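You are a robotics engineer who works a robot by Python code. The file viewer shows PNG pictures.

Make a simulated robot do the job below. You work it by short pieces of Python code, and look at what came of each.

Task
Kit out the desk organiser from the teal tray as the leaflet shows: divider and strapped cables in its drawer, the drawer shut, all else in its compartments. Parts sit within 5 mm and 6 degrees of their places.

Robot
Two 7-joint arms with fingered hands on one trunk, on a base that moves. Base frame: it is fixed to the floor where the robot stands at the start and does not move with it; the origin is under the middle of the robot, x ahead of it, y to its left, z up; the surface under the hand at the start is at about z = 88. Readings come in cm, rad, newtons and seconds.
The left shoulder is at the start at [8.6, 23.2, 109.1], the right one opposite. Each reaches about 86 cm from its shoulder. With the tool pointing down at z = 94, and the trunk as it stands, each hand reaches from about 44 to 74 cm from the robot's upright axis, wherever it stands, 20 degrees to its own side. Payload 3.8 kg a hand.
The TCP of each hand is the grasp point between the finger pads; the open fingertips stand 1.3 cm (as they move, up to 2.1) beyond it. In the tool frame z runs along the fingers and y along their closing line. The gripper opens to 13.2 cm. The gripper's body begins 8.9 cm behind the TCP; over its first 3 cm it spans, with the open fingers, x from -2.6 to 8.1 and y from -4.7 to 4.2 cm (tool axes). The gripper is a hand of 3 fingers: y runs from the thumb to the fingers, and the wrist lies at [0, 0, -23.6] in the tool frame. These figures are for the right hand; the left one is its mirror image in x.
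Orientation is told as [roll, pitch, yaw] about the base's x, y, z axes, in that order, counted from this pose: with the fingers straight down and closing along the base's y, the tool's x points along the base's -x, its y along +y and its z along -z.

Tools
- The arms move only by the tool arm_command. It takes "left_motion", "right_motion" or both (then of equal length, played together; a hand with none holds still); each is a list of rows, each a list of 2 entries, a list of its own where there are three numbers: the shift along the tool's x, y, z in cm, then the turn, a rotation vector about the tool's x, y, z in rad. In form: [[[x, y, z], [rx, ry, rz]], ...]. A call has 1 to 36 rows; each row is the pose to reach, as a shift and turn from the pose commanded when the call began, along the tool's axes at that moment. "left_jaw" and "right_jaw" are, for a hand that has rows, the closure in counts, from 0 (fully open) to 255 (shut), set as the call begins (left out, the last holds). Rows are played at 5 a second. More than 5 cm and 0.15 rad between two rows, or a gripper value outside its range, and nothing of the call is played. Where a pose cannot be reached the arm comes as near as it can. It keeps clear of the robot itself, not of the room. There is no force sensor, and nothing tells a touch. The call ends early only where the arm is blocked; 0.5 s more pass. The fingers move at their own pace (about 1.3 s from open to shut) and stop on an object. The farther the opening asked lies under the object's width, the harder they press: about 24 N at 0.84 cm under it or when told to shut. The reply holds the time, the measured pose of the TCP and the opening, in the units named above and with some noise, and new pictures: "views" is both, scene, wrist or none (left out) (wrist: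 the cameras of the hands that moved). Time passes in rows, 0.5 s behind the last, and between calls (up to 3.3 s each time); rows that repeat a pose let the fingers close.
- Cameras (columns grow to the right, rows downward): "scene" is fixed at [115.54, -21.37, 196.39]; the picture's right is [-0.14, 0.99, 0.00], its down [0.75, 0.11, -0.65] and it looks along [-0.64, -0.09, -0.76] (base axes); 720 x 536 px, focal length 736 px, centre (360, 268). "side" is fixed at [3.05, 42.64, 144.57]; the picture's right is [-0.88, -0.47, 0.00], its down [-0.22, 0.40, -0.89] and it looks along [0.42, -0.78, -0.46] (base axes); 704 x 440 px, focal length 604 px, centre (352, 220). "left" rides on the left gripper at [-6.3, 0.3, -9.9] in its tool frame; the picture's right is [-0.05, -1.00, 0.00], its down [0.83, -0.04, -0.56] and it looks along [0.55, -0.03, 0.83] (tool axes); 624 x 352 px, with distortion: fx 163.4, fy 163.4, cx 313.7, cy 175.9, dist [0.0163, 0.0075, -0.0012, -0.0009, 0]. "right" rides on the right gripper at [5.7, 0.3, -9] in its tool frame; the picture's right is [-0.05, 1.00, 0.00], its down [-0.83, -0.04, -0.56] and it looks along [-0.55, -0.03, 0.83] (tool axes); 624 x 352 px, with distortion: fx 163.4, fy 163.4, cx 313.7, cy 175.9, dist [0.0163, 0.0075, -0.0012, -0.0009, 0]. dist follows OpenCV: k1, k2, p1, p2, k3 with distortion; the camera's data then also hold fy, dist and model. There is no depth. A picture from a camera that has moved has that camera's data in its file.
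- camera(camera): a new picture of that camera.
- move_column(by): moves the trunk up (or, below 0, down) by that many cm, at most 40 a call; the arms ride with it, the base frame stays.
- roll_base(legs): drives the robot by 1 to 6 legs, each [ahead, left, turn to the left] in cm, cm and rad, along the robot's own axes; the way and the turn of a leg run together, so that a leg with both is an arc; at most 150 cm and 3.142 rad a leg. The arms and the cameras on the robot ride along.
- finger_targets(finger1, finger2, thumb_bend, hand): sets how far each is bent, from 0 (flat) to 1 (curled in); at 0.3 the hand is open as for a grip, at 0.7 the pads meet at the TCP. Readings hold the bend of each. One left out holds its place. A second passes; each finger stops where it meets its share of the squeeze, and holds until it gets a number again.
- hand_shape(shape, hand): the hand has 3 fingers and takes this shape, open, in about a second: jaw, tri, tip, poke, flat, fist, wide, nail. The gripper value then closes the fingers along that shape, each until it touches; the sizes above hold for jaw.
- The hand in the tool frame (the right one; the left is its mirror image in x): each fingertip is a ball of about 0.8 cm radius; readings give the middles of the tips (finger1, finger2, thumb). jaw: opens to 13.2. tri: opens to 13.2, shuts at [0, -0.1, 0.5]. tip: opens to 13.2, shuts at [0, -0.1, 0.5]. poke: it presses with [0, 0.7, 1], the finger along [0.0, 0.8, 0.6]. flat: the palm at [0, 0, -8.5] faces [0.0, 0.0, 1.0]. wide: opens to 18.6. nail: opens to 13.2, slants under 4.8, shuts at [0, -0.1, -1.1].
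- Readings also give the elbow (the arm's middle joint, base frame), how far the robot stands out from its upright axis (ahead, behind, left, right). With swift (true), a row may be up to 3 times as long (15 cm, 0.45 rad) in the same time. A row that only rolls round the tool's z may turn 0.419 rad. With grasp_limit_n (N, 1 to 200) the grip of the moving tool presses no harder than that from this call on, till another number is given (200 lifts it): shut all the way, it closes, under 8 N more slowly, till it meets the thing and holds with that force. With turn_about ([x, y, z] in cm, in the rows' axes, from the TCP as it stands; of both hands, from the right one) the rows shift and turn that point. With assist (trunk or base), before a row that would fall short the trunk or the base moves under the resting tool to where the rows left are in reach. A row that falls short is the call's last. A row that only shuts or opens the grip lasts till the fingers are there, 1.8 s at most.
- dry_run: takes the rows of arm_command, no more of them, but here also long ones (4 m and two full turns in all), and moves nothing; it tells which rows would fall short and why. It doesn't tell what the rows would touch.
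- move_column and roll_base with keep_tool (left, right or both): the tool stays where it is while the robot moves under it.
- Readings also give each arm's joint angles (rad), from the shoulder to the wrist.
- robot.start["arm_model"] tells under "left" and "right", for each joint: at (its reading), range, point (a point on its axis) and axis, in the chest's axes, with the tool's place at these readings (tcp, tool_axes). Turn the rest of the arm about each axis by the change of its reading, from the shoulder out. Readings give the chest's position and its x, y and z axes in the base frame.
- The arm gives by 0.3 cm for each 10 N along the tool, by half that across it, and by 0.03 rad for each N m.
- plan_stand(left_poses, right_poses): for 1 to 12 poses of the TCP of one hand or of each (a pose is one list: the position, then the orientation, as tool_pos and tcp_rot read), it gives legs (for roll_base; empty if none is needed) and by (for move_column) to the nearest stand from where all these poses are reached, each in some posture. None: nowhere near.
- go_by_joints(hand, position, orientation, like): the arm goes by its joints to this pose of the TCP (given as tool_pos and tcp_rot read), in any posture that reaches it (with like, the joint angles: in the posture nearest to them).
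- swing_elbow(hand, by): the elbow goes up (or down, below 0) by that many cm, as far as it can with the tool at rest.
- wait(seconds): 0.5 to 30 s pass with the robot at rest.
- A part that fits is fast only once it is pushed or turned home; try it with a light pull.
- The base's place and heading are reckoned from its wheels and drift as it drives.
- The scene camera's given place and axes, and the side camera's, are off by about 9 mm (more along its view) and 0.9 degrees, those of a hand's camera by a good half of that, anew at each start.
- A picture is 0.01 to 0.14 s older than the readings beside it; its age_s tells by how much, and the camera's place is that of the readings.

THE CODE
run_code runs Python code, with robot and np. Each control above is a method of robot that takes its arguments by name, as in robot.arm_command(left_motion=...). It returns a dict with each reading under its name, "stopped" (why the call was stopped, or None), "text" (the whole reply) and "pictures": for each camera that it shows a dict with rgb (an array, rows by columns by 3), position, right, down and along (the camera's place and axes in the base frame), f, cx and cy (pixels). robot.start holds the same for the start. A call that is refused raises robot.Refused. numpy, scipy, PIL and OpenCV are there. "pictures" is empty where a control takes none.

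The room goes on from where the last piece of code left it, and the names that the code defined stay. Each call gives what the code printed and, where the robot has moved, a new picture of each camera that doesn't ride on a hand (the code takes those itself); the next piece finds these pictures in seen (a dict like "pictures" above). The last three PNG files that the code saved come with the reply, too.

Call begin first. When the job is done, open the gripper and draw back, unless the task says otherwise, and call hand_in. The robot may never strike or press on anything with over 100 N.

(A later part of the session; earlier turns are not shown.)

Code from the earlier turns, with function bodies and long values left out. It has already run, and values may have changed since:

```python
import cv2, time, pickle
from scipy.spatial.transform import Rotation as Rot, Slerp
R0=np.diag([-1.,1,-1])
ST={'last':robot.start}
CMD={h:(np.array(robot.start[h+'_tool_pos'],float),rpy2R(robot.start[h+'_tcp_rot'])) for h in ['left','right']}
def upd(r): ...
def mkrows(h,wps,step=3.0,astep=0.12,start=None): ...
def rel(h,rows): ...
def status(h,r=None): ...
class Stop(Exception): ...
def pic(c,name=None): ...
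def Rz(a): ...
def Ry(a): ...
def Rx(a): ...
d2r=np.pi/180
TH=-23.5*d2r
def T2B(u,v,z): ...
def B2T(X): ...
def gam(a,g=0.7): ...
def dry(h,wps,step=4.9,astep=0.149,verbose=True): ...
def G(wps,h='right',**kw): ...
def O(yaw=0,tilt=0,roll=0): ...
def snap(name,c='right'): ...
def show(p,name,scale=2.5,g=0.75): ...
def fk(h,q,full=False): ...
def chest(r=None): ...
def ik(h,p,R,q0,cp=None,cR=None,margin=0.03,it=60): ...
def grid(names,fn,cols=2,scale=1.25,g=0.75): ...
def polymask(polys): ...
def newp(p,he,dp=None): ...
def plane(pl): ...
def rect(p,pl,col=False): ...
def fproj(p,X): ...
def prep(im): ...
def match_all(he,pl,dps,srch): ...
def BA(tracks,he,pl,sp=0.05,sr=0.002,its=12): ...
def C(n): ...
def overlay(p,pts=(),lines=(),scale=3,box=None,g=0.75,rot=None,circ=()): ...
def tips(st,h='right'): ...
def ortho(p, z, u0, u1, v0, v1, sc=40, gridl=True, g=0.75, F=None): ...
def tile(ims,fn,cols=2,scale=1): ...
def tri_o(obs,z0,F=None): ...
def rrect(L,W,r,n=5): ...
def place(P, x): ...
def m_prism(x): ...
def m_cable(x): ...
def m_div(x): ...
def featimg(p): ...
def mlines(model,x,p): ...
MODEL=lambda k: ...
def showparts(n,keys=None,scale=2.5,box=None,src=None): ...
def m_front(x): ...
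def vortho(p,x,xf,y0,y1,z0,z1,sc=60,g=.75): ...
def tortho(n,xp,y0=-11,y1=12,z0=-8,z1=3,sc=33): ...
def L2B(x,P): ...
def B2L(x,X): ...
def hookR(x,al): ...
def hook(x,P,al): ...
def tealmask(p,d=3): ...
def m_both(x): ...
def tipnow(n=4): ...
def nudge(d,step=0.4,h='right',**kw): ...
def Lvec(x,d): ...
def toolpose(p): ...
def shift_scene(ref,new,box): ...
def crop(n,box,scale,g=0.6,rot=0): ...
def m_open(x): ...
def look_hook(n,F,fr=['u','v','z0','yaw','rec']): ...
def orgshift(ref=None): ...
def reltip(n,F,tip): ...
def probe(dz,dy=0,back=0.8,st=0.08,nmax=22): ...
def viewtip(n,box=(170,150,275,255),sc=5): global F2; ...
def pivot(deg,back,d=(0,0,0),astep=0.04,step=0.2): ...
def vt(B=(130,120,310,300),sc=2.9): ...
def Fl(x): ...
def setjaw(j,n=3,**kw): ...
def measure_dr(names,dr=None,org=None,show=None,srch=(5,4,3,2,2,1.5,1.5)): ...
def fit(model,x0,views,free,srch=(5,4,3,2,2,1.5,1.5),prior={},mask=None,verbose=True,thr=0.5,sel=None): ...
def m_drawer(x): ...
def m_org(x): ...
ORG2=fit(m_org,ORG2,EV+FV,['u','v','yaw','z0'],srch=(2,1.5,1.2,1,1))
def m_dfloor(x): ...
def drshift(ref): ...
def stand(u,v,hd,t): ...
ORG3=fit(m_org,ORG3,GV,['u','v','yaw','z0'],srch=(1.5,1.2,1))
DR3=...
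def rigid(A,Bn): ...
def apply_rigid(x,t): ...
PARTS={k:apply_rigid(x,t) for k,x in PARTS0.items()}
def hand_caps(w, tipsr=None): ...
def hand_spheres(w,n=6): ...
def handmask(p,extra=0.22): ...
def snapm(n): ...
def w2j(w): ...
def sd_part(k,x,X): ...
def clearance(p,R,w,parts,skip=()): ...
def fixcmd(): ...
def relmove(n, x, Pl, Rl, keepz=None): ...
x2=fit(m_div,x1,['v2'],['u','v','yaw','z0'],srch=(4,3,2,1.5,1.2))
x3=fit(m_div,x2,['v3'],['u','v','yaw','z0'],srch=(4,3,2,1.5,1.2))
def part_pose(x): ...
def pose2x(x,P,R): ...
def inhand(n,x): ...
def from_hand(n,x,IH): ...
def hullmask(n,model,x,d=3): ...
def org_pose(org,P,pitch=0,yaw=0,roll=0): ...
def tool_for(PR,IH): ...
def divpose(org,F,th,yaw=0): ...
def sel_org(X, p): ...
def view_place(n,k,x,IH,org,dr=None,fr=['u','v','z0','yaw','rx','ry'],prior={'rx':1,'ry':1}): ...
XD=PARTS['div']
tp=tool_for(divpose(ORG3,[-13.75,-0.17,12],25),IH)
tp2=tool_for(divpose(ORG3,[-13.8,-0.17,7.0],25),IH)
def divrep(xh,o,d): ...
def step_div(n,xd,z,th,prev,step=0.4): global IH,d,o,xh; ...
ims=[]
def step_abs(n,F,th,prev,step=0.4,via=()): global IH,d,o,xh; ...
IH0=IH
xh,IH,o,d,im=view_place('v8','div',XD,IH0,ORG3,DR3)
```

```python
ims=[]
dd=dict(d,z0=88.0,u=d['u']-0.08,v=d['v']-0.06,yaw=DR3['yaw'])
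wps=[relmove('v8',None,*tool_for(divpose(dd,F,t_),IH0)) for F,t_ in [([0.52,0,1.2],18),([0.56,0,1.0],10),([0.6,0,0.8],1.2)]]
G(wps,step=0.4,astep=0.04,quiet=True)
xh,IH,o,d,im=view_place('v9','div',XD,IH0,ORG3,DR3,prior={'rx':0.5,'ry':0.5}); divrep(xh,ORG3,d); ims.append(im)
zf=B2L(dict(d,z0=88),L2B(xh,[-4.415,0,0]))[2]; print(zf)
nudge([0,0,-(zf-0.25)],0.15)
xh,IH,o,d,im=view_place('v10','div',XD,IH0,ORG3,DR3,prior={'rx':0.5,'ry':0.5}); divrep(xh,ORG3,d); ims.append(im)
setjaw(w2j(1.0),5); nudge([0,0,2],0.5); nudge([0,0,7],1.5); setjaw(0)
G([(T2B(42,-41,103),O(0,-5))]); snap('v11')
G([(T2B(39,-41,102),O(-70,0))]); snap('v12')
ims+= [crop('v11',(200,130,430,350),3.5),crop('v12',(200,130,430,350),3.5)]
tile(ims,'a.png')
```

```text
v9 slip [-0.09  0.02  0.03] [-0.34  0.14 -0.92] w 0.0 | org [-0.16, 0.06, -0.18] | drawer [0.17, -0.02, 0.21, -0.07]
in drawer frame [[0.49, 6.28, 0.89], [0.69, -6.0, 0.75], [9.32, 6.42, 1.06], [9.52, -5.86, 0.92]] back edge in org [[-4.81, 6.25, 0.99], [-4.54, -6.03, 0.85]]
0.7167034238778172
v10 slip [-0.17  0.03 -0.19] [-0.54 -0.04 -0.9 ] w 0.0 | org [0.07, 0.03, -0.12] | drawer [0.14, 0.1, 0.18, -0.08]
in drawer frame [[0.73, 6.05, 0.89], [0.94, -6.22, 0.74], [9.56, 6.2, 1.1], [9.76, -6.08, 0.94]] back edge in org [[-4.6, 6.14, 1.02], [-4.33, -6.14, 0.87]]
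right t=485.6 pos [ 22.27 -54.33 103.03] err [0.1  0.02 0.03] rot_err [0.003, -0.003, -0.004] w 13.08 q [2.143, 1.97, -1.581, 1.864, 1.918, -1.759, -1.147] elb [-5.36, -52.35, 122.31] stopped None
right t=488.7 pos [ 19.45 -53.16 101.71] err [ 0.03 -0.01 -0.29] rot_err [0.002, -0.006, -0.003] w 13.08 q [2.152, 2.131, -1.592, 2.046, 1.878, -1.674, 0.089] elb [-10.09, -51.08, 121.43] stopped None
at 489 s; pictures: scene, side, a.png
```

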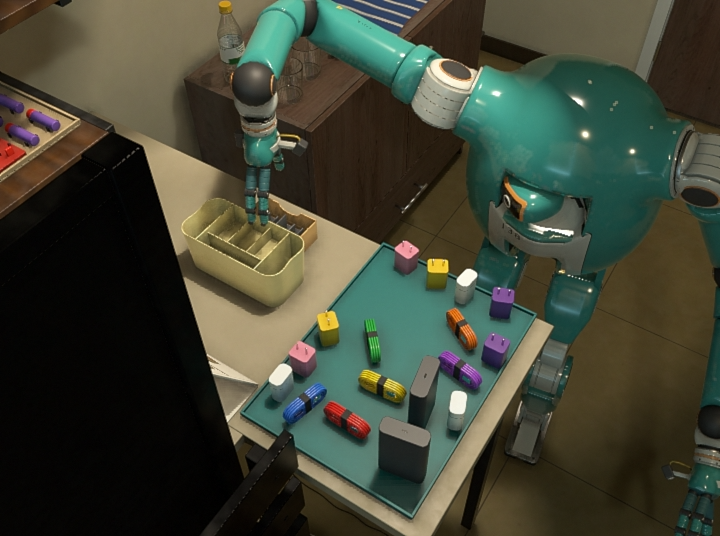

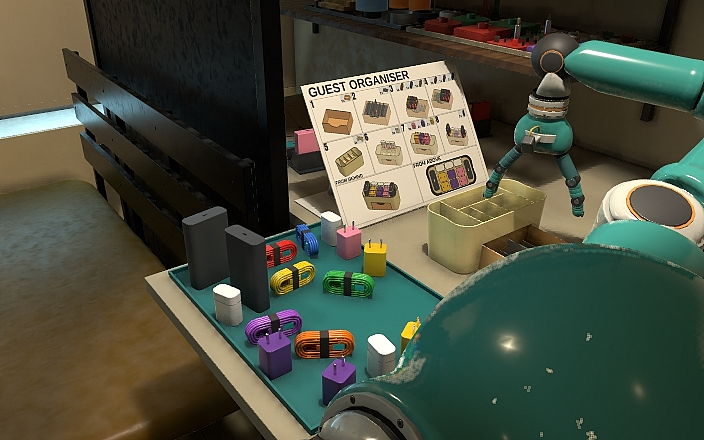

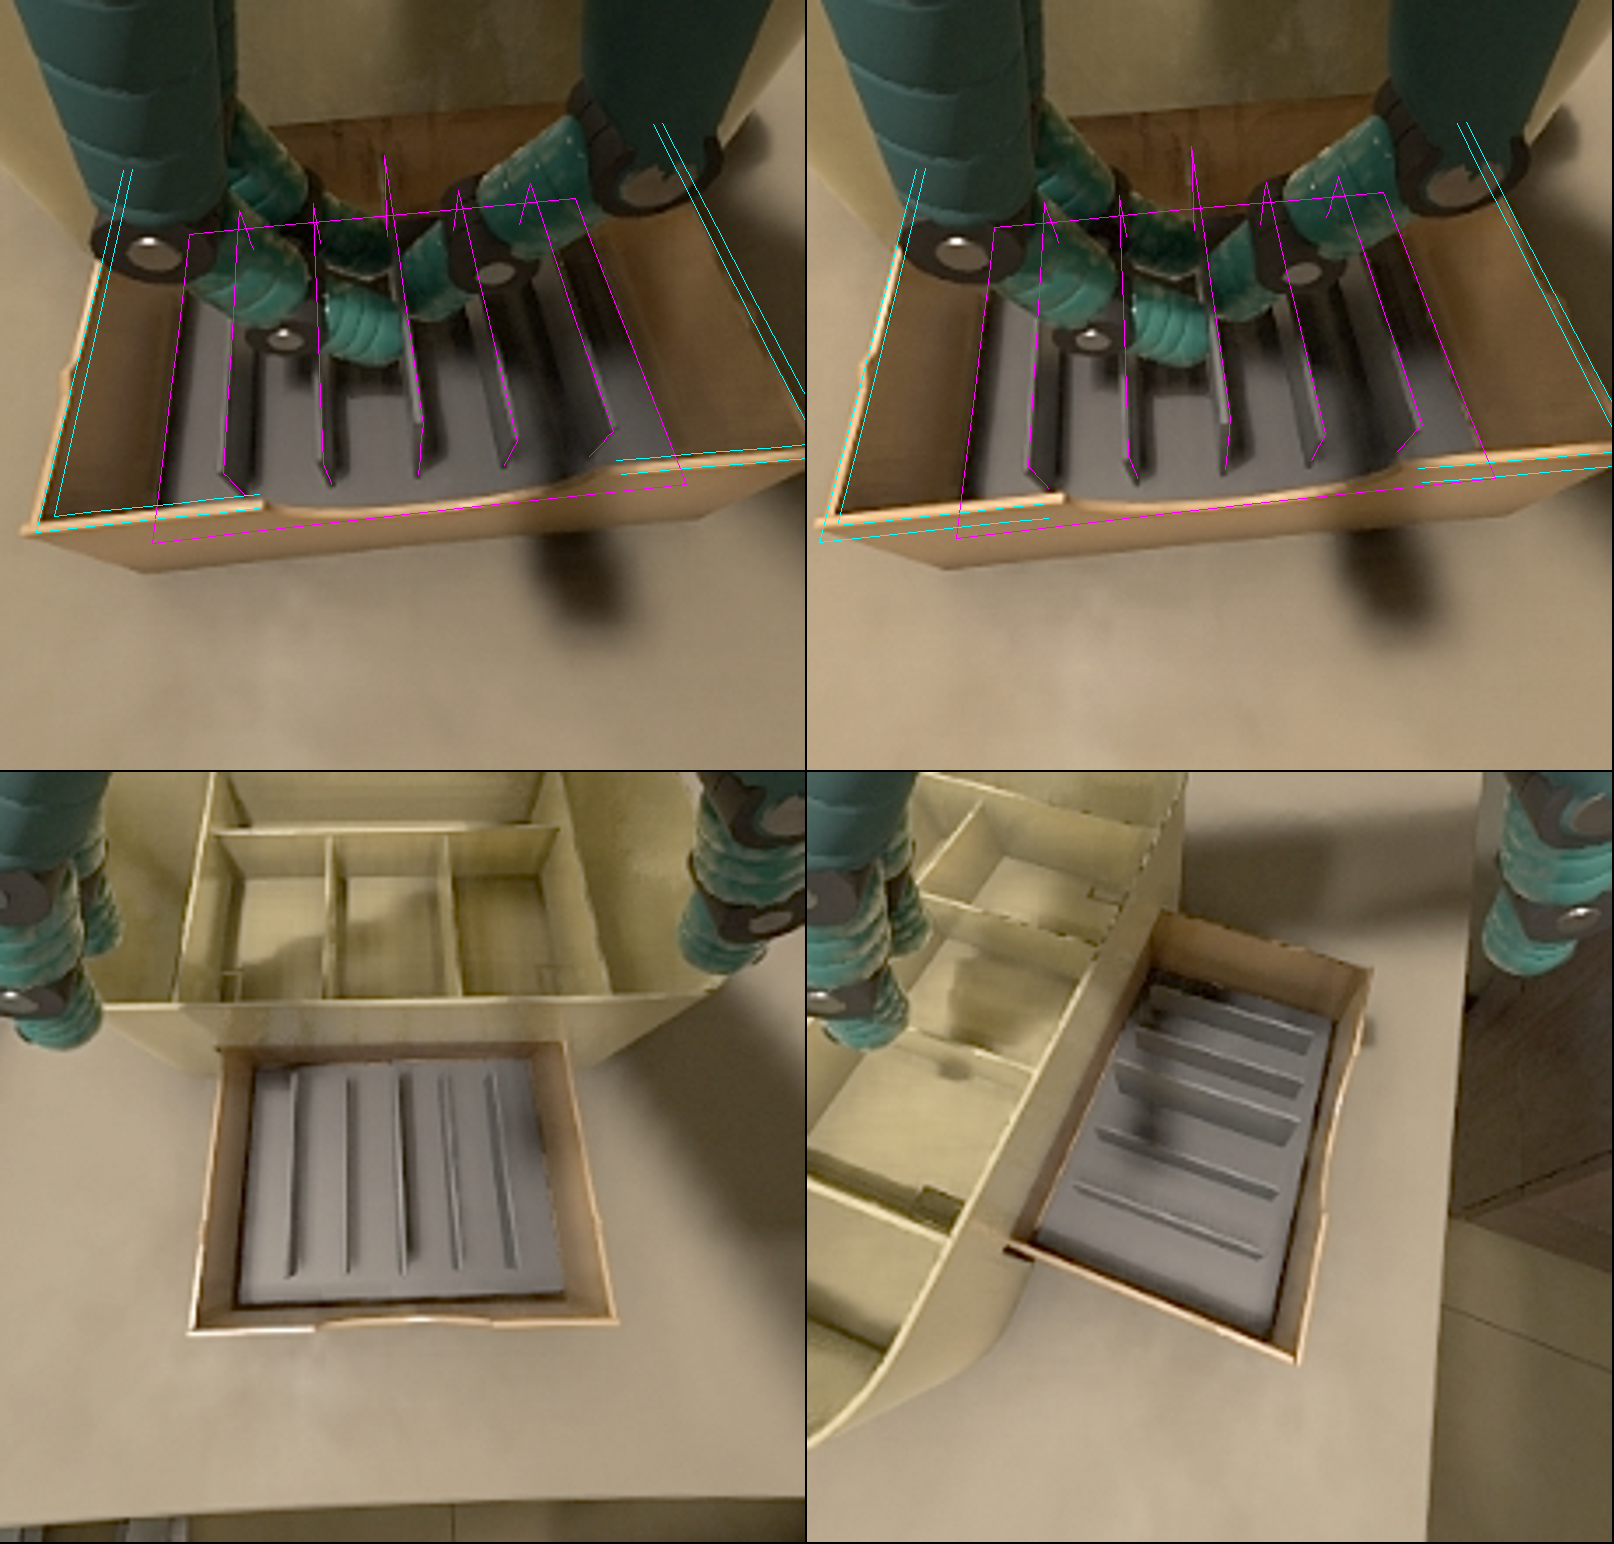

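```python
G([(T2B(39,-41,102),O(70,0))]); snap('v13')
VV=['v11','v12','v13']
ORG4=fit(m_org,ORG3,VV,['u','v','yaw','z0'],srch=(2,1.5,1.2,1),sel=sel_org)
DR4=fit(m_drawer,DR3,VV,['u','v','yaw','z0'],srch=(2,1.5,1.2,1))
print('drawer outer front in org',B2L(ORG4,L2B(DR4,[0,0,5])),DR4['yaw']-ORG4['yaw'])
def m_fins(x):
    P,_,loops=m_div(x); return P,False,[l[1:3] for l in loops[1:]]+[l[2:4] for l in loops[1:]]
X=B2T(L2B(DR4,[5.05,0,0])); DV=dict(XD,u=X[0],v=X[1],yaw=DR4['yaw'],z0=88.4,rx=0,ry=-1)
DV=fit(m_fins,DV,VV,['u','v','yaw','z0'],srch=(3,2,1.5,1.2))
DV=fit(m_div,DV,VV,['u','v','yaw','z0','rx','ry'],srch=(1.5,1.2,1),prior={'rx':1,'ry':1})
print('div in drawer',B2L(DR4,L2B(DV,[0,0,0])),DV['yaw']-DR4['yaw'],'in org',B2L(ORG4,L2B(DV,[0,0,0])))
tile([overlay(C(n),lines=mlines(m_div,DV,C(n))+[(L,(0,255,255)) for L in mlines(m_drawer,DR4,C(n))],scale=5,box=(240,170,400,310)) for n in VV],'a.png')
```

```text
right t=493.7 pos [ 19.56 -53.28 101.74] err [ 0.14 -0.13 -0.26] rot_err [0.001, -0.002, 0.004] w 13.08 q [2.241, 2.126, -1.677, 2.044, 1.859, -1.689, -2.353] elb [-10.16, -51.53, 121.1] stopped None
{'u': 48.19, 'v': -40.98, 'yaw': -2.17, 'z0': 88.0} n 3002 med 0.35 sd [0.01 0.   0.04 0.01]
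{'u': 34.04, 'v': -40.67, 'yaw': -2.03, 'z0': 87.89} n 808 med 0.3 sd [0.01 0.01 0.11 0.03]
drawer outer front in org [-14.15  -0.22   4.89] 0.1344171995593464
{'u': 39.11, 'v': -40.8, 'yaw': -1.33, 'z0': 88.76} n 937 med 0.18 sd [0.03 0.01 0.19 0.03]
{'u': 39.12, 'v': -40.82, 'yaw': -1.5, 'z0': 88.76, 'rx': -0.22, 'ry': -1.63} n 1997 med 0.25 sd [0.01 0.01 0.11 0.02 0.2  0.45]
div in drawer [5.09 0.03 0.87] 0.5360360982440107 in org [-9.06 -0.18  0.76]
at 494 s; pictures: scene, side, a.png
```

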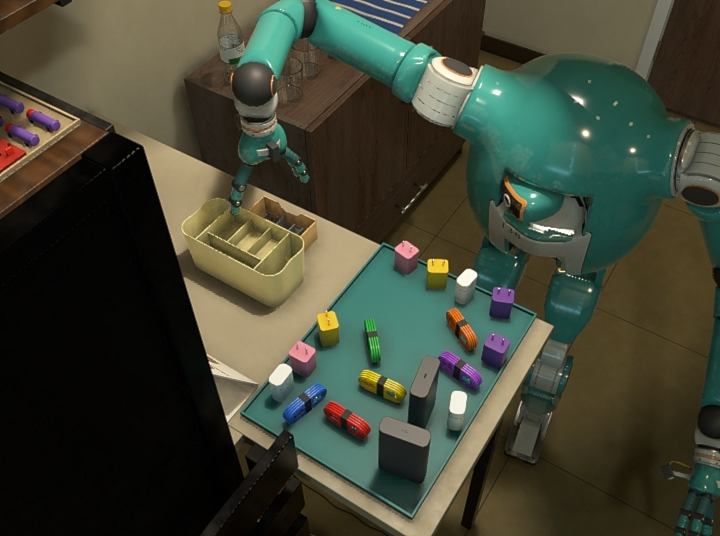

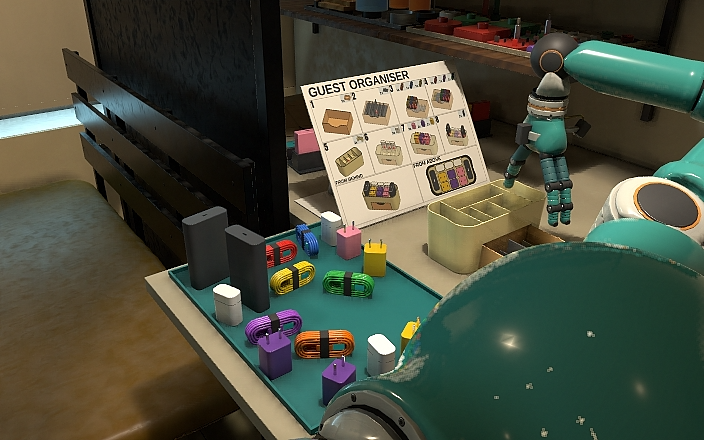

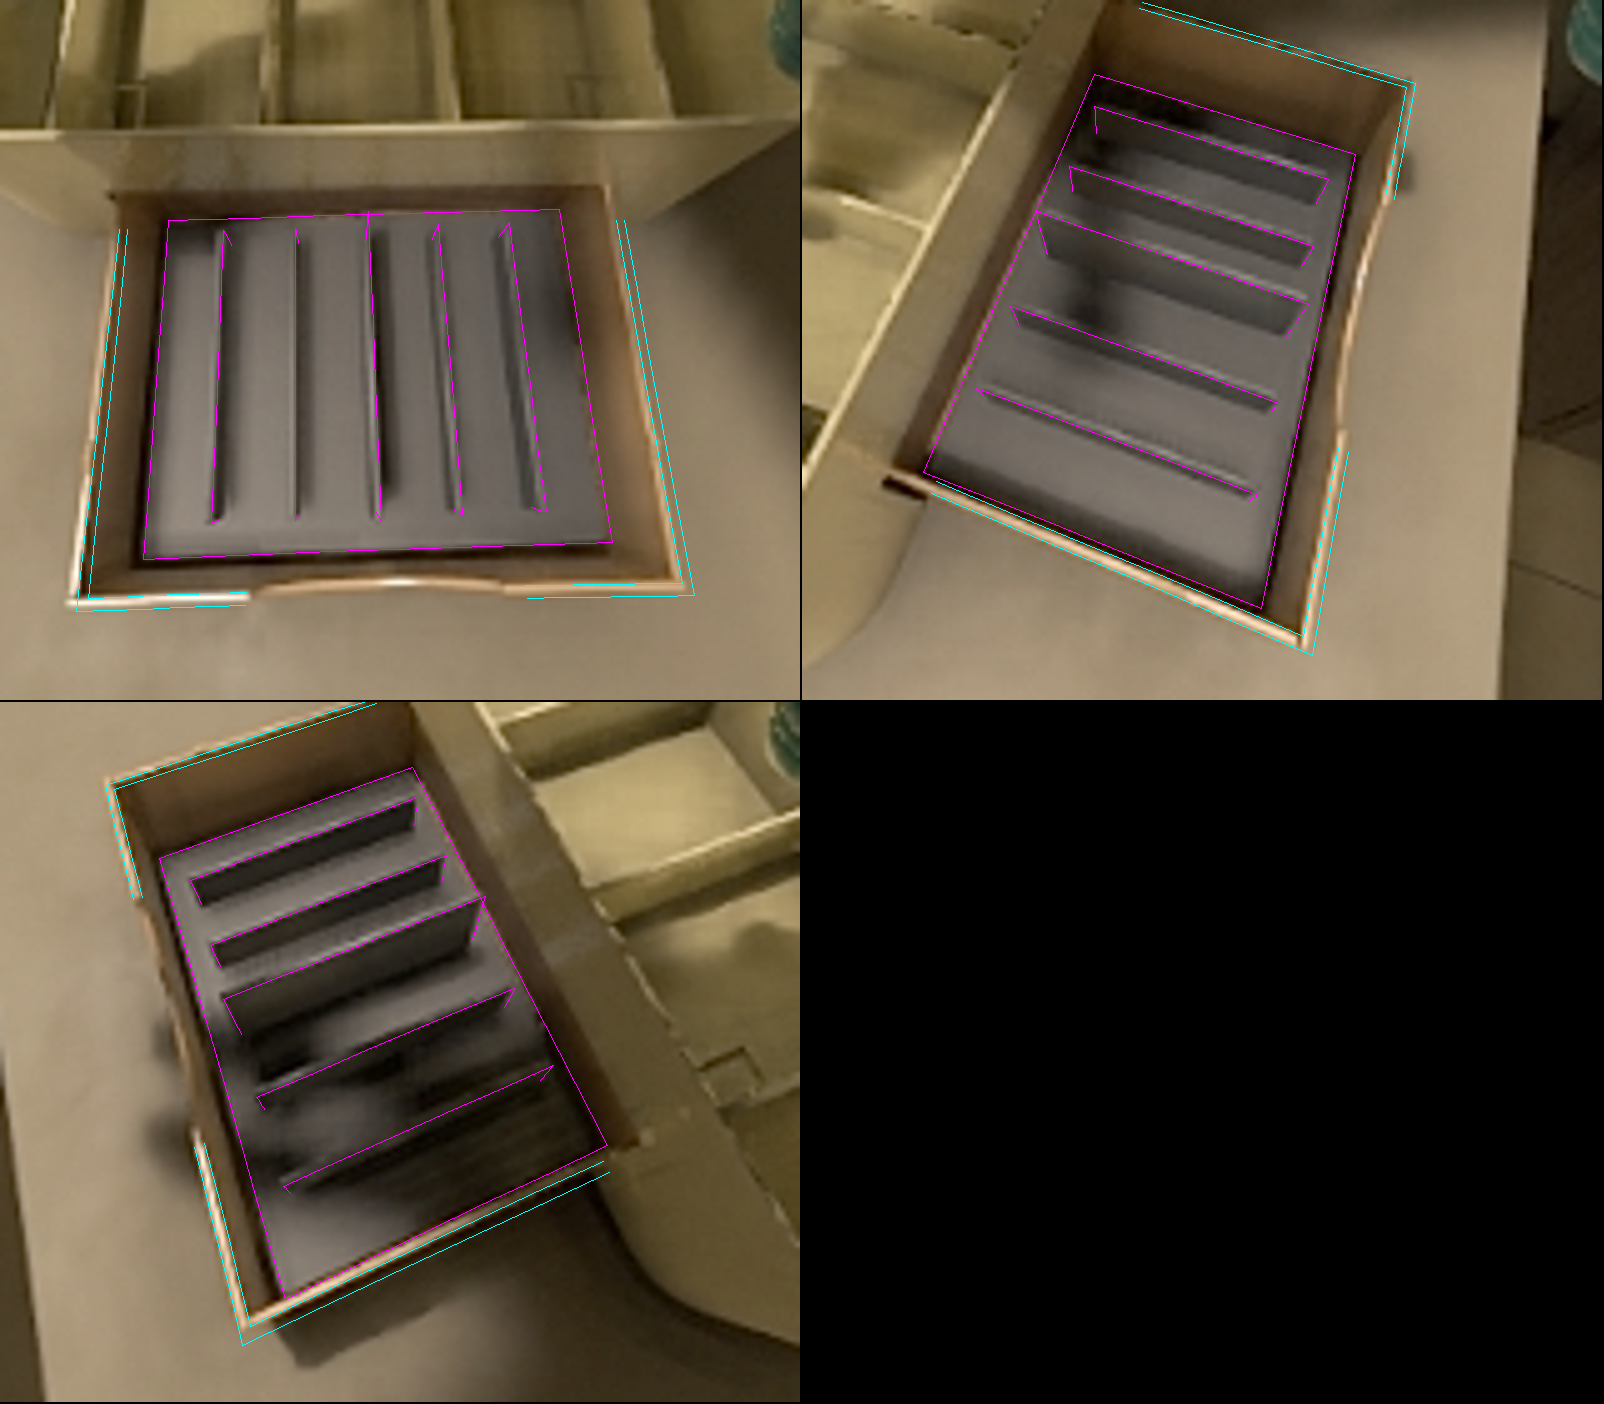

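```python
def m_dfloor(x):
    a=x['fw']/2; z=x['fz']; s=0.027
    P=[[x['fb'],a,z+s*x['fb']],[x['ff'],a,z],[x['ff'],-a,z],[x['fb'],-a,z+s*x['fb']]]
    return place(np.array(P),x),False,[[0,1,2,3,0]]
for z in (88.3,88.75):
    tile([ortho(C(n),z,-15,-3.5,-7.5,7.5,33,F=Fl(o_),g=0.5) for n,o_ in [('f1',ORG2),('f3',ORG2),('f2',ORG2),('g2',ORG3),('g1',ORG3),('g3',ORG3)]],'z%d.png'%(z*100),3)
```

```text
at 494 s; pictures: z8830.png, z8875.png
```

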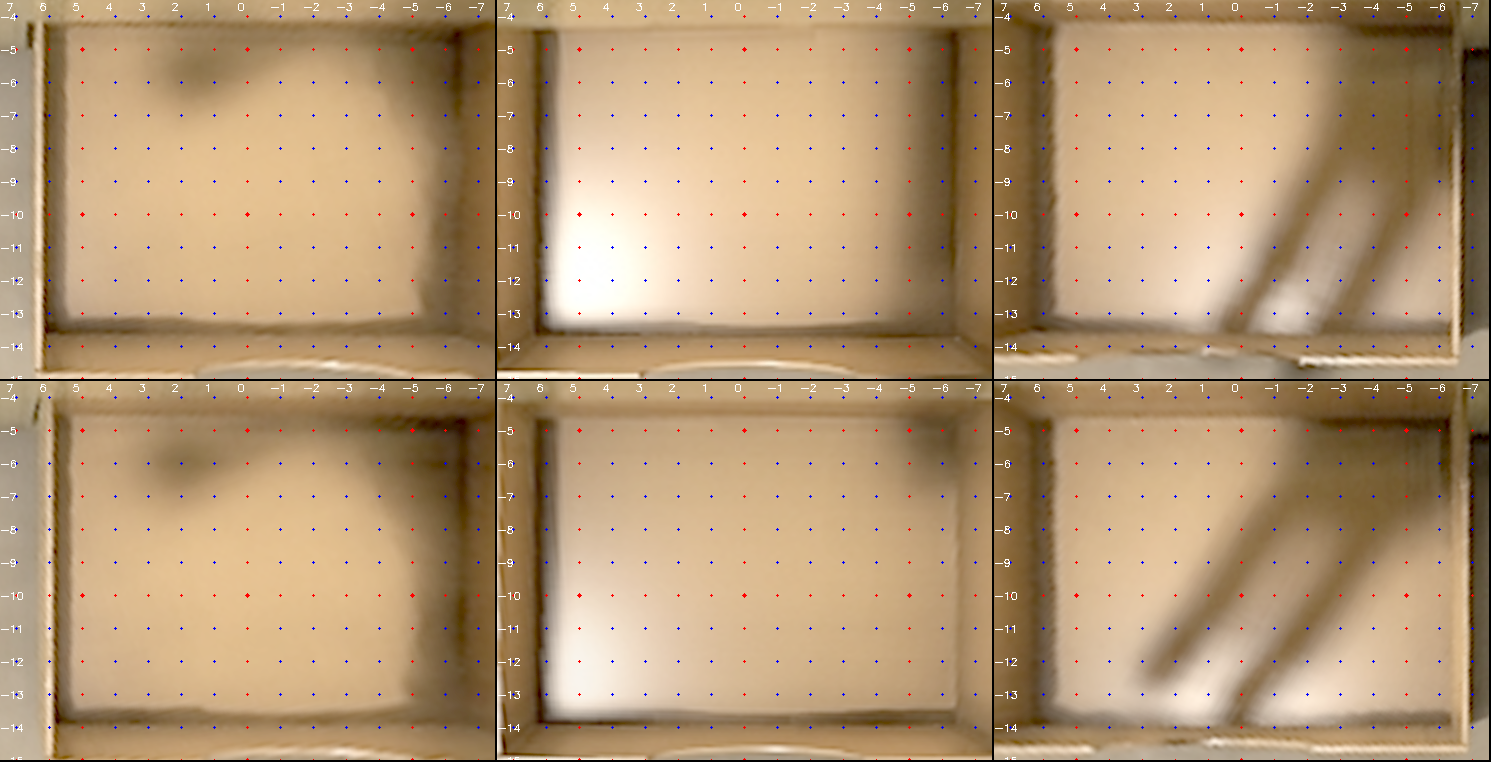

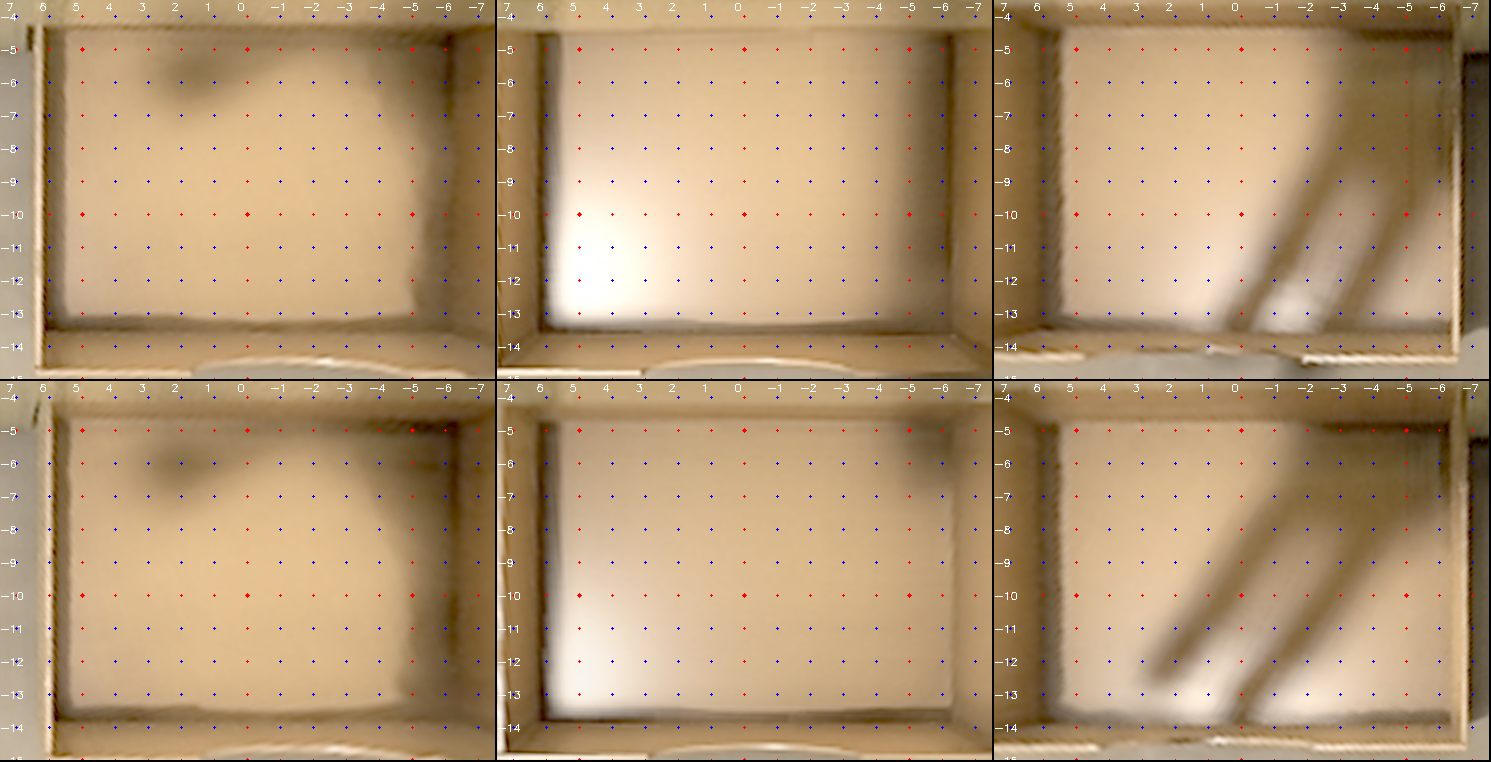

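```python
PLACED={}; PLACED['div']=DV; TRAY={k:x for k,x in PARTS.items() if k!='div'}
def hover(k,yaw,w,depth,h=3.0,off=0,zsafe=104,tilt=0):
    x=TRAY[k]; Rg=O(yaw,tilt); Pg=L2B(x,[off,0,x['H']-depth])-Rg@[0,0,0.47]
    print('clearance',clearance(Pg,Rg,w,TRAY,[k]))
    fixcmd(); pc,Rc=CMD['right']; wps=[]
    if pc[2]<zsafe-1: wps.append((np.r_[pc[:2],zsafe],Rc))
    wps+=[(np.r_[Pg[:2],max(zsafe,Pg[2]+h)],Rg)]
    G(wps,jaw=w2j(w),quiet=True); fixcmd()
    G([(Pg+[0,0,h],Rg,1.5)],quiet=True)
    return check(k,k+'_h')
def check(k,n,fr=['u','v','yaw']):
    x=TRAY[k]; p=snapm(n); x1=fit(MODEL(k),x,[n],fr,srch=(4,3,2,1.5,1.2),prior={'yaw':1.5,'z0':0.1})
    print(k,'moved by',[round(x1[a]-x[a],2) for a in('u','v','yaw')],'tcp in part',B2L(x1,toolpose(n)[0]),status('right')[-150:])
    return x1,overlay(C(n),lines=mlines(MODEL(k),x1,C(n)),scale=3.5,box=(200,100,430,320))
x1,im=hover('c_orange',TRAY['c_orange']['yaw'],3.4,0.55); im.save('a.png')
```

```text
clearance {'purple1': 1.7, 'purple2': 2.59, 'c_purple': 3.26}
{'u': 41.54, 'v': 1.35, 'yaw': 55.97} n 182 med 0.14 sd [0.02 0.02 0.27]
c_orange moved by [np.float64(-0.01), np.float64(0.11), np.float64(-0.05)] tcp in part [ 0.15 -0.19  6.61] r [ 0.16 -0.04 -0.04] rot_err [0.005, 0.002, 0.0] w 3.52 q [2.299, 0.904, -1.686, 2.035, 1.915, -1.241, -0.977] elb [25.0, -40.34, 127.4] stopped None
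at 500 s; pictures: scene, side, a.png
```

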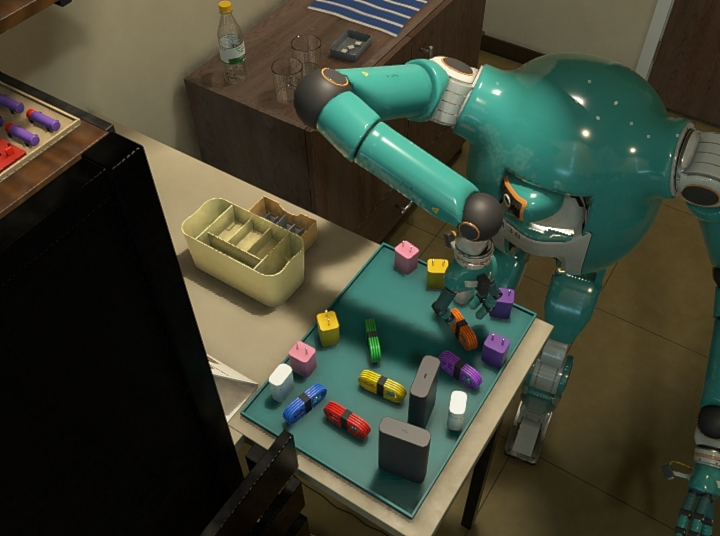

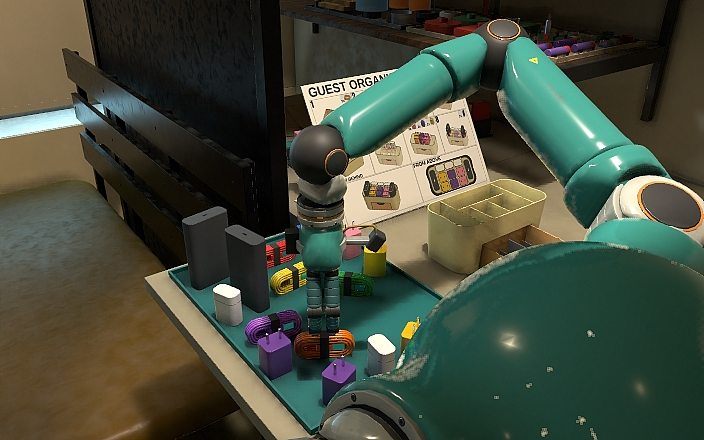

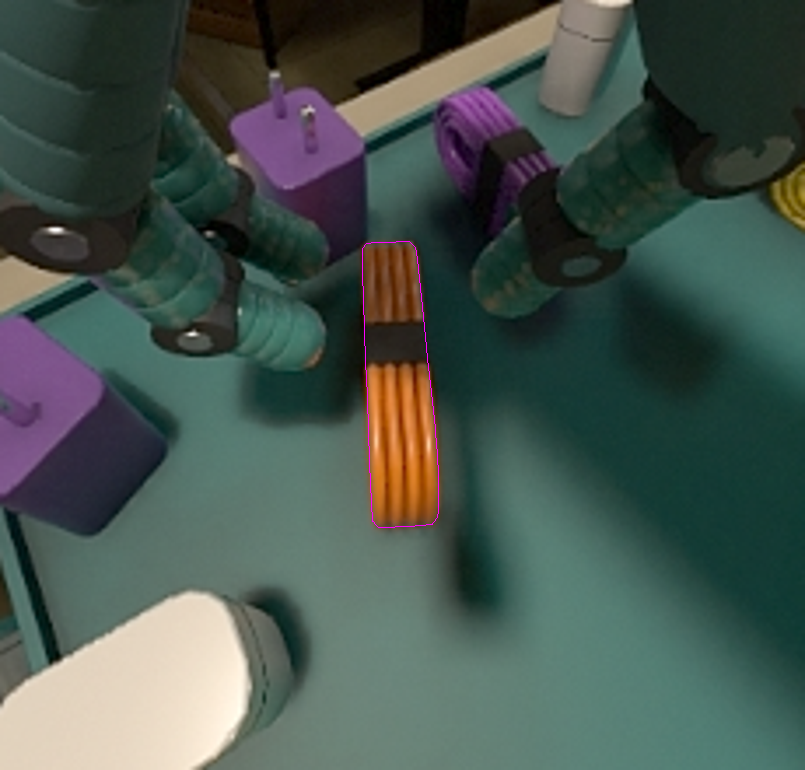

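```python
HELD={}
def tyaw(k,x1,prev_R):
    # keep the tool's present quarter-turn relative to the part
    cur=Rot.from_matrix(Rz(-TH)@prev_R@R0.T).as_euler('ZYX')[0]/d2r
    return x1['yaw']+90*np.round((cur-x1['yaw'])/90)
def grab(k,x1,depth,force=10,off=0,lift=104,tol=0.35,offy=0):
    TRAY[k]=x1; n=k+'_h'; Rg=O(tyaw(k,x1,CMD['right'][1]),0)
    Pl=np.array([off,offy,x1['H']-depth+0.47]); Pg=L2B(x1,Pl)
    w1=relmove(n,None,Pg+[0,0,1.6],Rg); w2=relmove(n,None,Pg,Rg)
    G([w1,w2],step=0.6,quiet=True)
    x2,im=check(k,k+'_g'); e=Pl-B2L(x2,toolpose(k+'_g')[0])
    if np.abs(e[:2]).max()>1.0: im.save('a.png'); raise Stop('part moved')
    if np.abs(e[:2]).max()>0.2 or abs(e[2])>0.15:
        nudge(Lvec(x2,e),0.2); x2,im=check(k,k+'_g')
    IH=inhand(k+'_g',x2)
    r=setjaw(255,7,grasp_limit_n=force); print('width',r['right_gripper_width'])
    nudge([0,0,1.5],0.5); nudge([0,0,lift-CMD['right'][0][2]],1.5)
    p=snapm(k+'_l'); xh=fit(MODEL(k),from_hand(k+'_l',x2,IH),[k+'_l'],['u','v','z0','yaw','rx','ry'],srch=(5,4,3,2,1.5,1.2),prior={'z0':0.15,'rx':3,'ry':1.5})
    IH2=inhand(k+'_l',xh); print('in hand',IH2[0],'moved',IH2[0]-IH[0],Rot.from_matrix(IH2[1]@IH[1].T).as_rotvec()/d2r,'w',ST['last']['right_gripper_width'])
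    HELD.update(k=k,x=x2,IH=IH2,IHg=IH)
    return [im,overlay(C(k+'_l'),lines=mlines(MODEL(k),xh,C(k+'_l')),scale=3.5,box=(200,100,430,320))]
tile(grab('c_orange',x1,0.55),'a.png')
```

```text
{'u': 41.38, 'v': 1.26, 'yaw': 56.15} n 189 med 0.17 sd [0.02 0.02 0.21]
c_orange moved by [-0.17, -0.1, 0.18] tcp in part [-0.   -0.07  3.45]  0.14 -0.07 -0.13] rot_err [0.001, 0.002, 0.004] w 3.52 q [2.25, 0.876, -1.716, 2.054, 1.838, -1.201, -0.934] elb [25.98, -40.31, 126.01] stopped None
{'u': 41.52, 'v': 1.22, 'yaw': 56.14} n 192 med 0.2 sd [0.02 0.02 0.21]
c_orange moved by [-0.02, -0.14, 0.17] tcp in part [0.03 0.03 3.61]  0.28 -0.16 -0.13] rot_err [0.001, 0.002, 0.004] w 3.52 q [2.251, 0.874, -1.714, 2.054, 1.84, -1.203, -0.932] elb [25.95, -40.15, 125.98] stopped None
width 1.49
{'u': 41.35, 'v': 1.41, 'z0': 100.03, 'yaw': 56.21, 'rx': 0.45, 'ry': 0.34} n 140 med 0.27 sd [0.04 0.06 0.09 0.3  0.56 1.27]
in hand [0.02 0.17 3.67] moved [-0.    0.19  0.06] [-0.48  0.4  -0.34] w 1.5
at 509 s; pictures: scene, side, a.png
```

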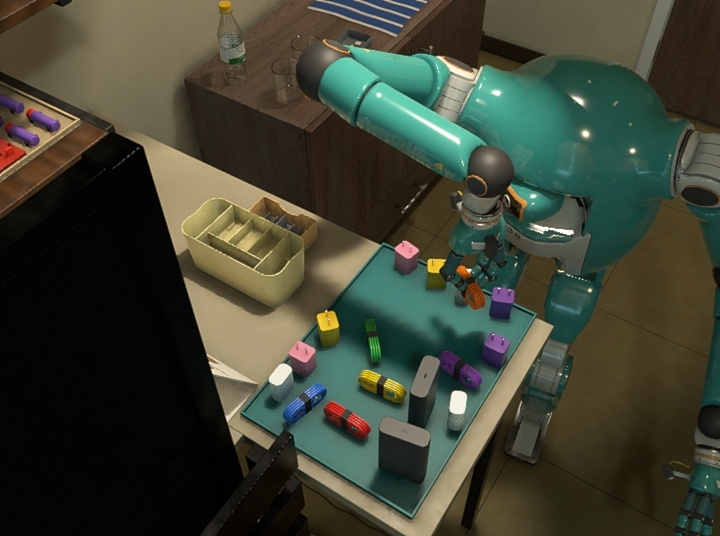

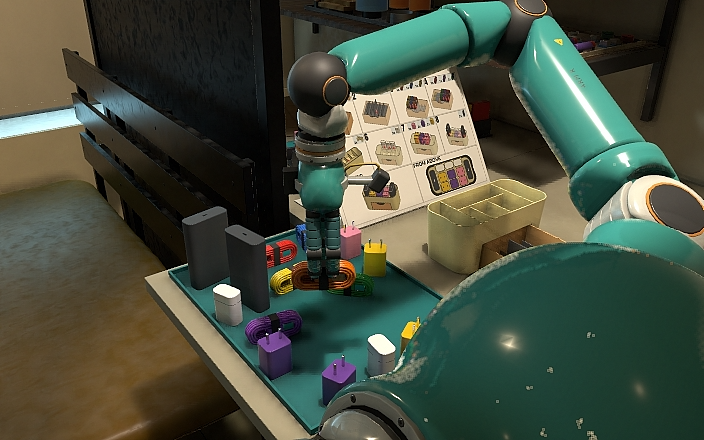

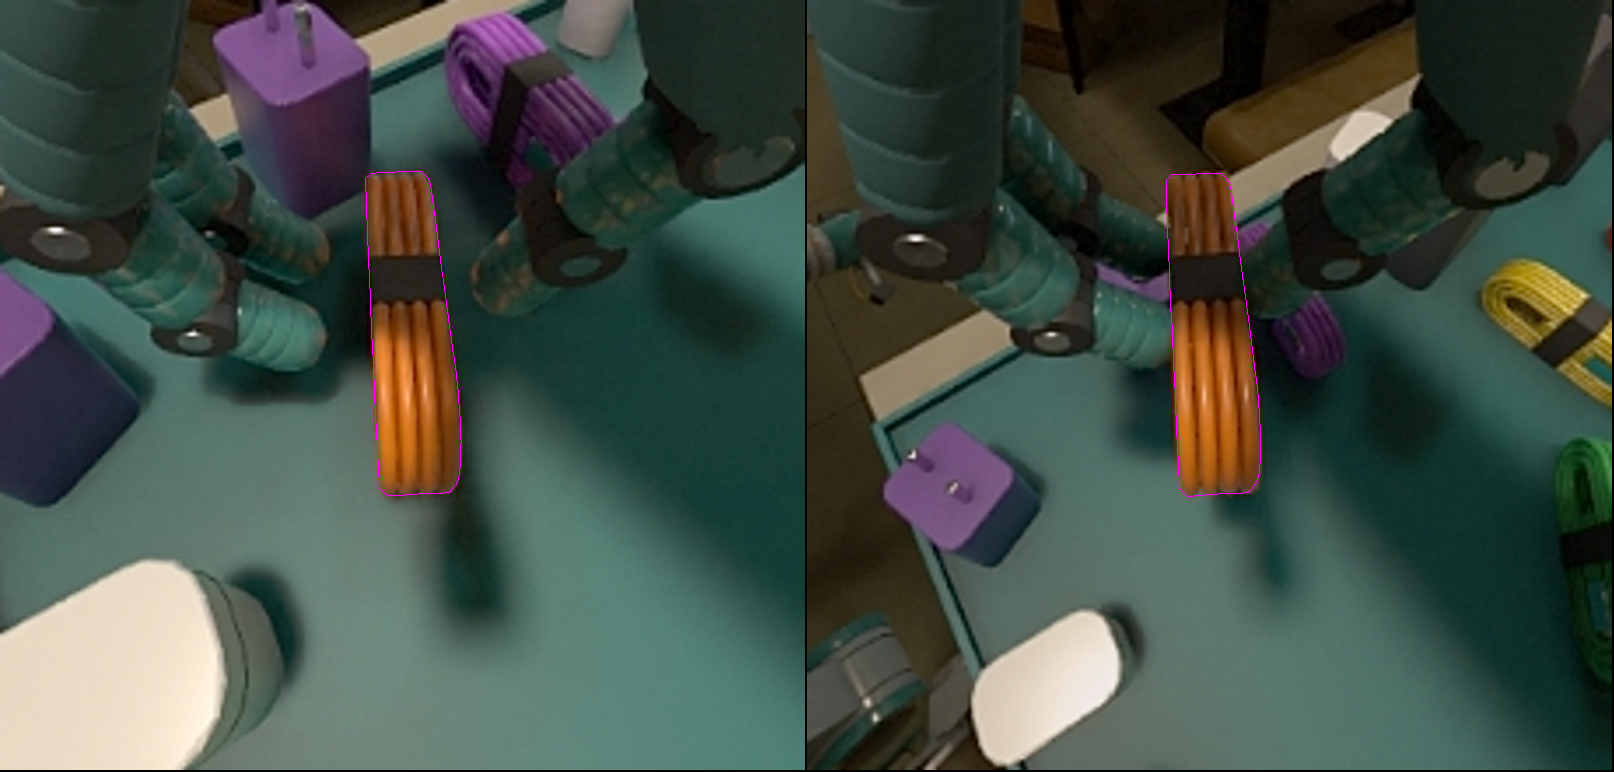

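```python
def m_slots(x):
    P=[];loops=[]; a=x['fl']/2
    for k in range(-2,3):
        h=x['H'] if k==0 else x['h']
        for o in (-1,1):
            y=k*x['p']+o*x['ft']/2; i=len(P); P+=[[a,y,h],[-a,y,h]]; loops.append([i,i+1])
    return place(np.array(P),x),False,loops
for n in ['v2','v3','v4']:
    x=fit(m_slots,dict({'v2':x2,'v3':x3,'v4':from_hand('v4',XD,IH0)}[n],ft=0.18),[n],['u','v','yaw','ft','p'],srch=(1.5,1.2,1,0.8))
DV['ft']=0.18
def cabpose(dv,y,xc,zc,th,H=3.7,org=None):
    # xc,zc in the organiser frame; y and yaw from the divider
    org=org or ORG4; x0=B2L(org,L2B(dv,[0,0,0]))[0]
    c=L2B(dict(dv,z0=dv['z0']-DV['z0']+88,rx=0,ry=0),[xc-x0,y,zc]); R=Rz(TH+dv['yaw']*d2r)@Ry(-th*d2r)
    return c-R@[0,0,H/2],R
def view_slot(n):
    k=HELD['k']; IH=HELD['IH']; p=snapm(n); hm=p['mask']
    xh=fit(MODEL(k),from_hand(n,HELD['x'],IH),[n],['u','v','z0','yaw','rx','ry'],srch=(3,2,1.5,1.2),verbose=False,prior={'z0':0.1,'rx':1,'ry':1,'yaw':1})
    m=hm|hullmask(n,MODEL(k),xh,2)
    for kk,x in PLACED.items():
        if kk.startswith('c_'): m|=hullmask(n,m_cable,x,2)
    p['mask']=m
    def both(x):
        P1,_,l1=m_slots(x); P2=m_drawer(DR4)[0]; P2=L2B(x,B2L(DV,P2)); n1=len(P1)
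        return np.vstack([P1,P2]),False,l1+[[i+n1 for i in l] for l in m_drawer(DR4)[2]]
    dv=fit(m_slots if len(PLACED)<4 else both,DV,[n],['u','v','yaw','z0'],srch=(3,2,1.5,1.2,1),verbose=False,prior={'u':0.05,'z0':0.1,'yaw':0.4,'v':0.3})
    dr=fit(m_drawer,DR4,[n],['u','v','yaw','z0'],srch=(3,2,1.5,1.2,1),verbose=False,prior={'z0':0.1,'yaw':0.4})
    IH2=inhand(n,xh); H=xh['H']
    ends=B2L(dv,L2B(xh,[[-2.35,0,0],[2.35,0,0],[0,0,H]]))
    print(n,'slip',IH2[0]-IH[0],Rot.from_matrix(IH2[1]@IH[1].T).as_rotvec()/d2r,'w',p['st']['right_gripper_width'],'| div',[round(dv[a]-DV[a],2) for a in('v','yaw','z0')],'drawer',[round(dr[a]-DR4[a],2) for a in('u','v','yaw','z0')])
    print('    bottom front/back/top in div',ends.round(2).tolist(),'centre in org',B2L(ORG4,L2B(xh,[0,0,H/2])))
    im=overlay(C(n),lines=mlines(MODEL(k),xh,C(n))+[(L,(0,255,255)) for L in mlines(m_slots,dv,C(n))+mlines(m_drawer,dr,C(n))],scale=3.5,box=(200,100,430,320))
    return xh,IH2,dv,im
def carry(tp,zsafe=104):
    fixcmd(); pc,Rc=CMD['right']; top=np.r_[tp[0][:2],max(zsafe,tp[0][2])]
    G([(top,tp[1])],step=2.5,astep=0.1,quiet=True); fixcmd(); G([tp],step=1.0,quiet=True)
ys=1.035
carry(tool_for(cabpose(DV,ys,-9.95,7.6,-13),HELD['IH']),105)
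xh,IH2,dv,im=view_slot('s1'); im.save('a.png'); print(status('right'))
```

```text
{'u': 42.08, 'v': -14.18, 'yaw': -2.29, 'ft': 0.17, 'p': 2.1} n 281 med 0.11 sd [5.   0.2  0.31 0.02 0.01]
{'u': 42.11, 'v': -14.15, 'yaw': -2.39, 'ft': 0.16, 'p': 2.1} n 239 med 0.14 sd [5.   0.21 0.26 0.01 0.01]
{'u': 42.09, 'v': -13.94, 'yaw': -0.47, 'ft': 0.16, 'p': 2.04} n 145 med 0.2 sd [5.   0.04 0.3  0.02 0.01]
s1 slip [-0.06 -0.04  0.04] [0.12 0.18 0.97] w 1.52 | div [0.02, 0.03, -0.06] drawer [0.05, 0.13, 0.08, -0.01]
    bottom front/back/top in div [[-3.26, 0.97, 5.33], [1.29, 0.9, 4.14], [-0.05, 0.93, 8.31]] centre in org [-9.78  0.79  7.21]
right t=515.0 pos [ 19.64 -52.07  97.04] err [ 0.08 -0.06 -0.33] rot_err [0.001, -0.003, 0.001] w 1.52 q [2.122, 1.969, -1.754, 1.962, 1.911, -1.684, -1.08] elb [-5.27, -52.58, 121.93] stopped None
at 515 s; pictures: scene, side, a.png
```

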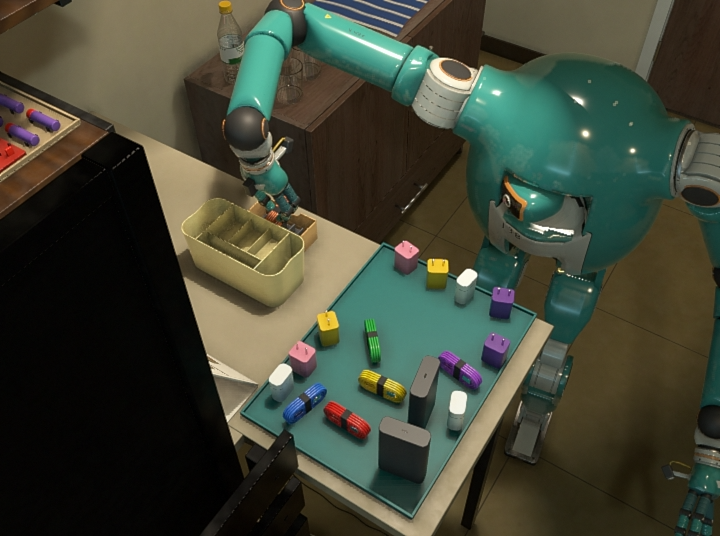

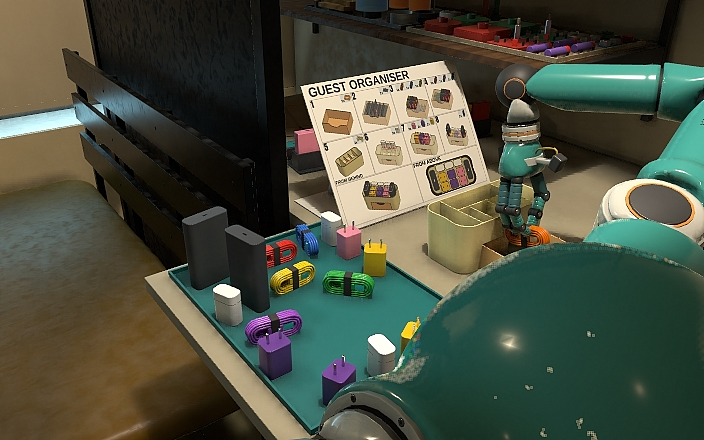

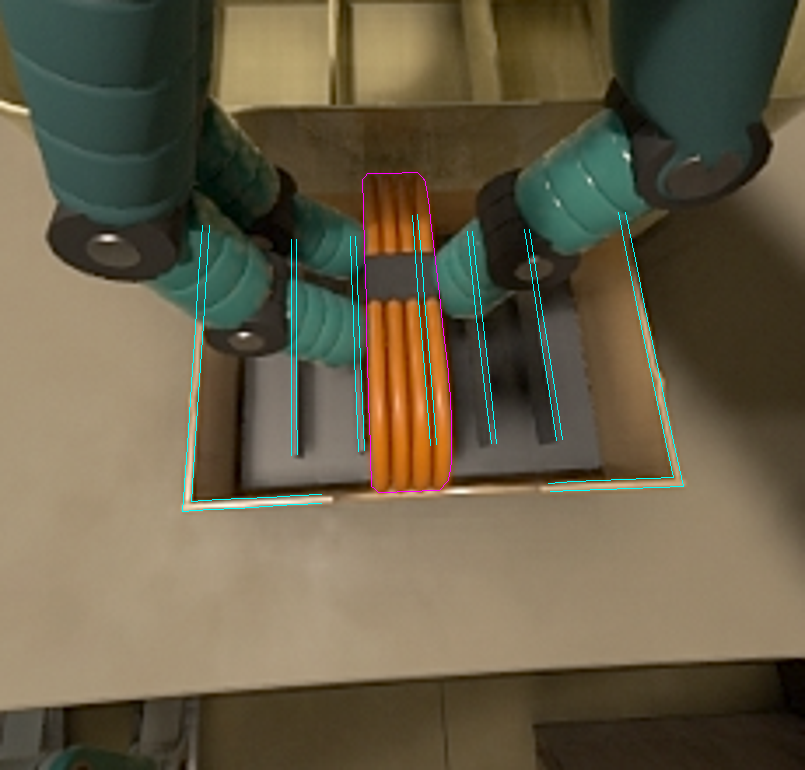

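```python
DV['p']=2.09
def avgIH(L):
    return np.mean([a for a,_ in L],0),Rot.from_matrix([b for _,b in L]).mean().as_matrix()
def slot_step(prev,n,dv,ys,path,step=0.35):
    wps=[relmove(prev,None,*tool_for(cabpose(dv,ys,*q),HELD['IH'])) for q in path]
    G(wps,step=step,astep=0.04,quiet=True)
    return view_slot(n)
HELD['IH']=avgIH([HELD['IH'],IH2]); ys=1.045; ims=[]
xh,IH2,dv,im=slot_step('s1','s2',dv,ys,[(-9.9,7.2,-13),(-9.85,6.6,-13)]); ims.append(im)
xh,IH2,dv,im=slot_step('s2','s3',dv,ys,[(-9.68,5.45,-13)]); ims.append(im)
tile(ims,'a.png')
```

```text
s2 slip [-0.04 -0.   -0.  ] [ 0.21 -0.19  0.05] w 1.5 | div [-0.03, 0.08, -0.12] drawer [0.13, -0.04, 0.09, -0.16]
    bottom front/back/top in div [[-3.31, 0.99, 4.9], [1.25, 0.99, 3.73], [-0.11, 1.0, 7.9]] centre in org [-9.82  0.8   6.72]
s3 slip [-0.16  0.03 -0.02] [-0.23  0.01  1.16] w 1.69 | div [0.02, 0.1, -0.1] drawer [0.16, 0.05, -0.71, -0.14]
    bottom front/back/top in div [[-3.06, 1.38, 3.81], [1.48, 1.3, 2.63], [0.14, 1.29, 6.8]] centre in org [-9.55  1.17  5.65]
at 518 s; pictures: scene, side, a.png
```

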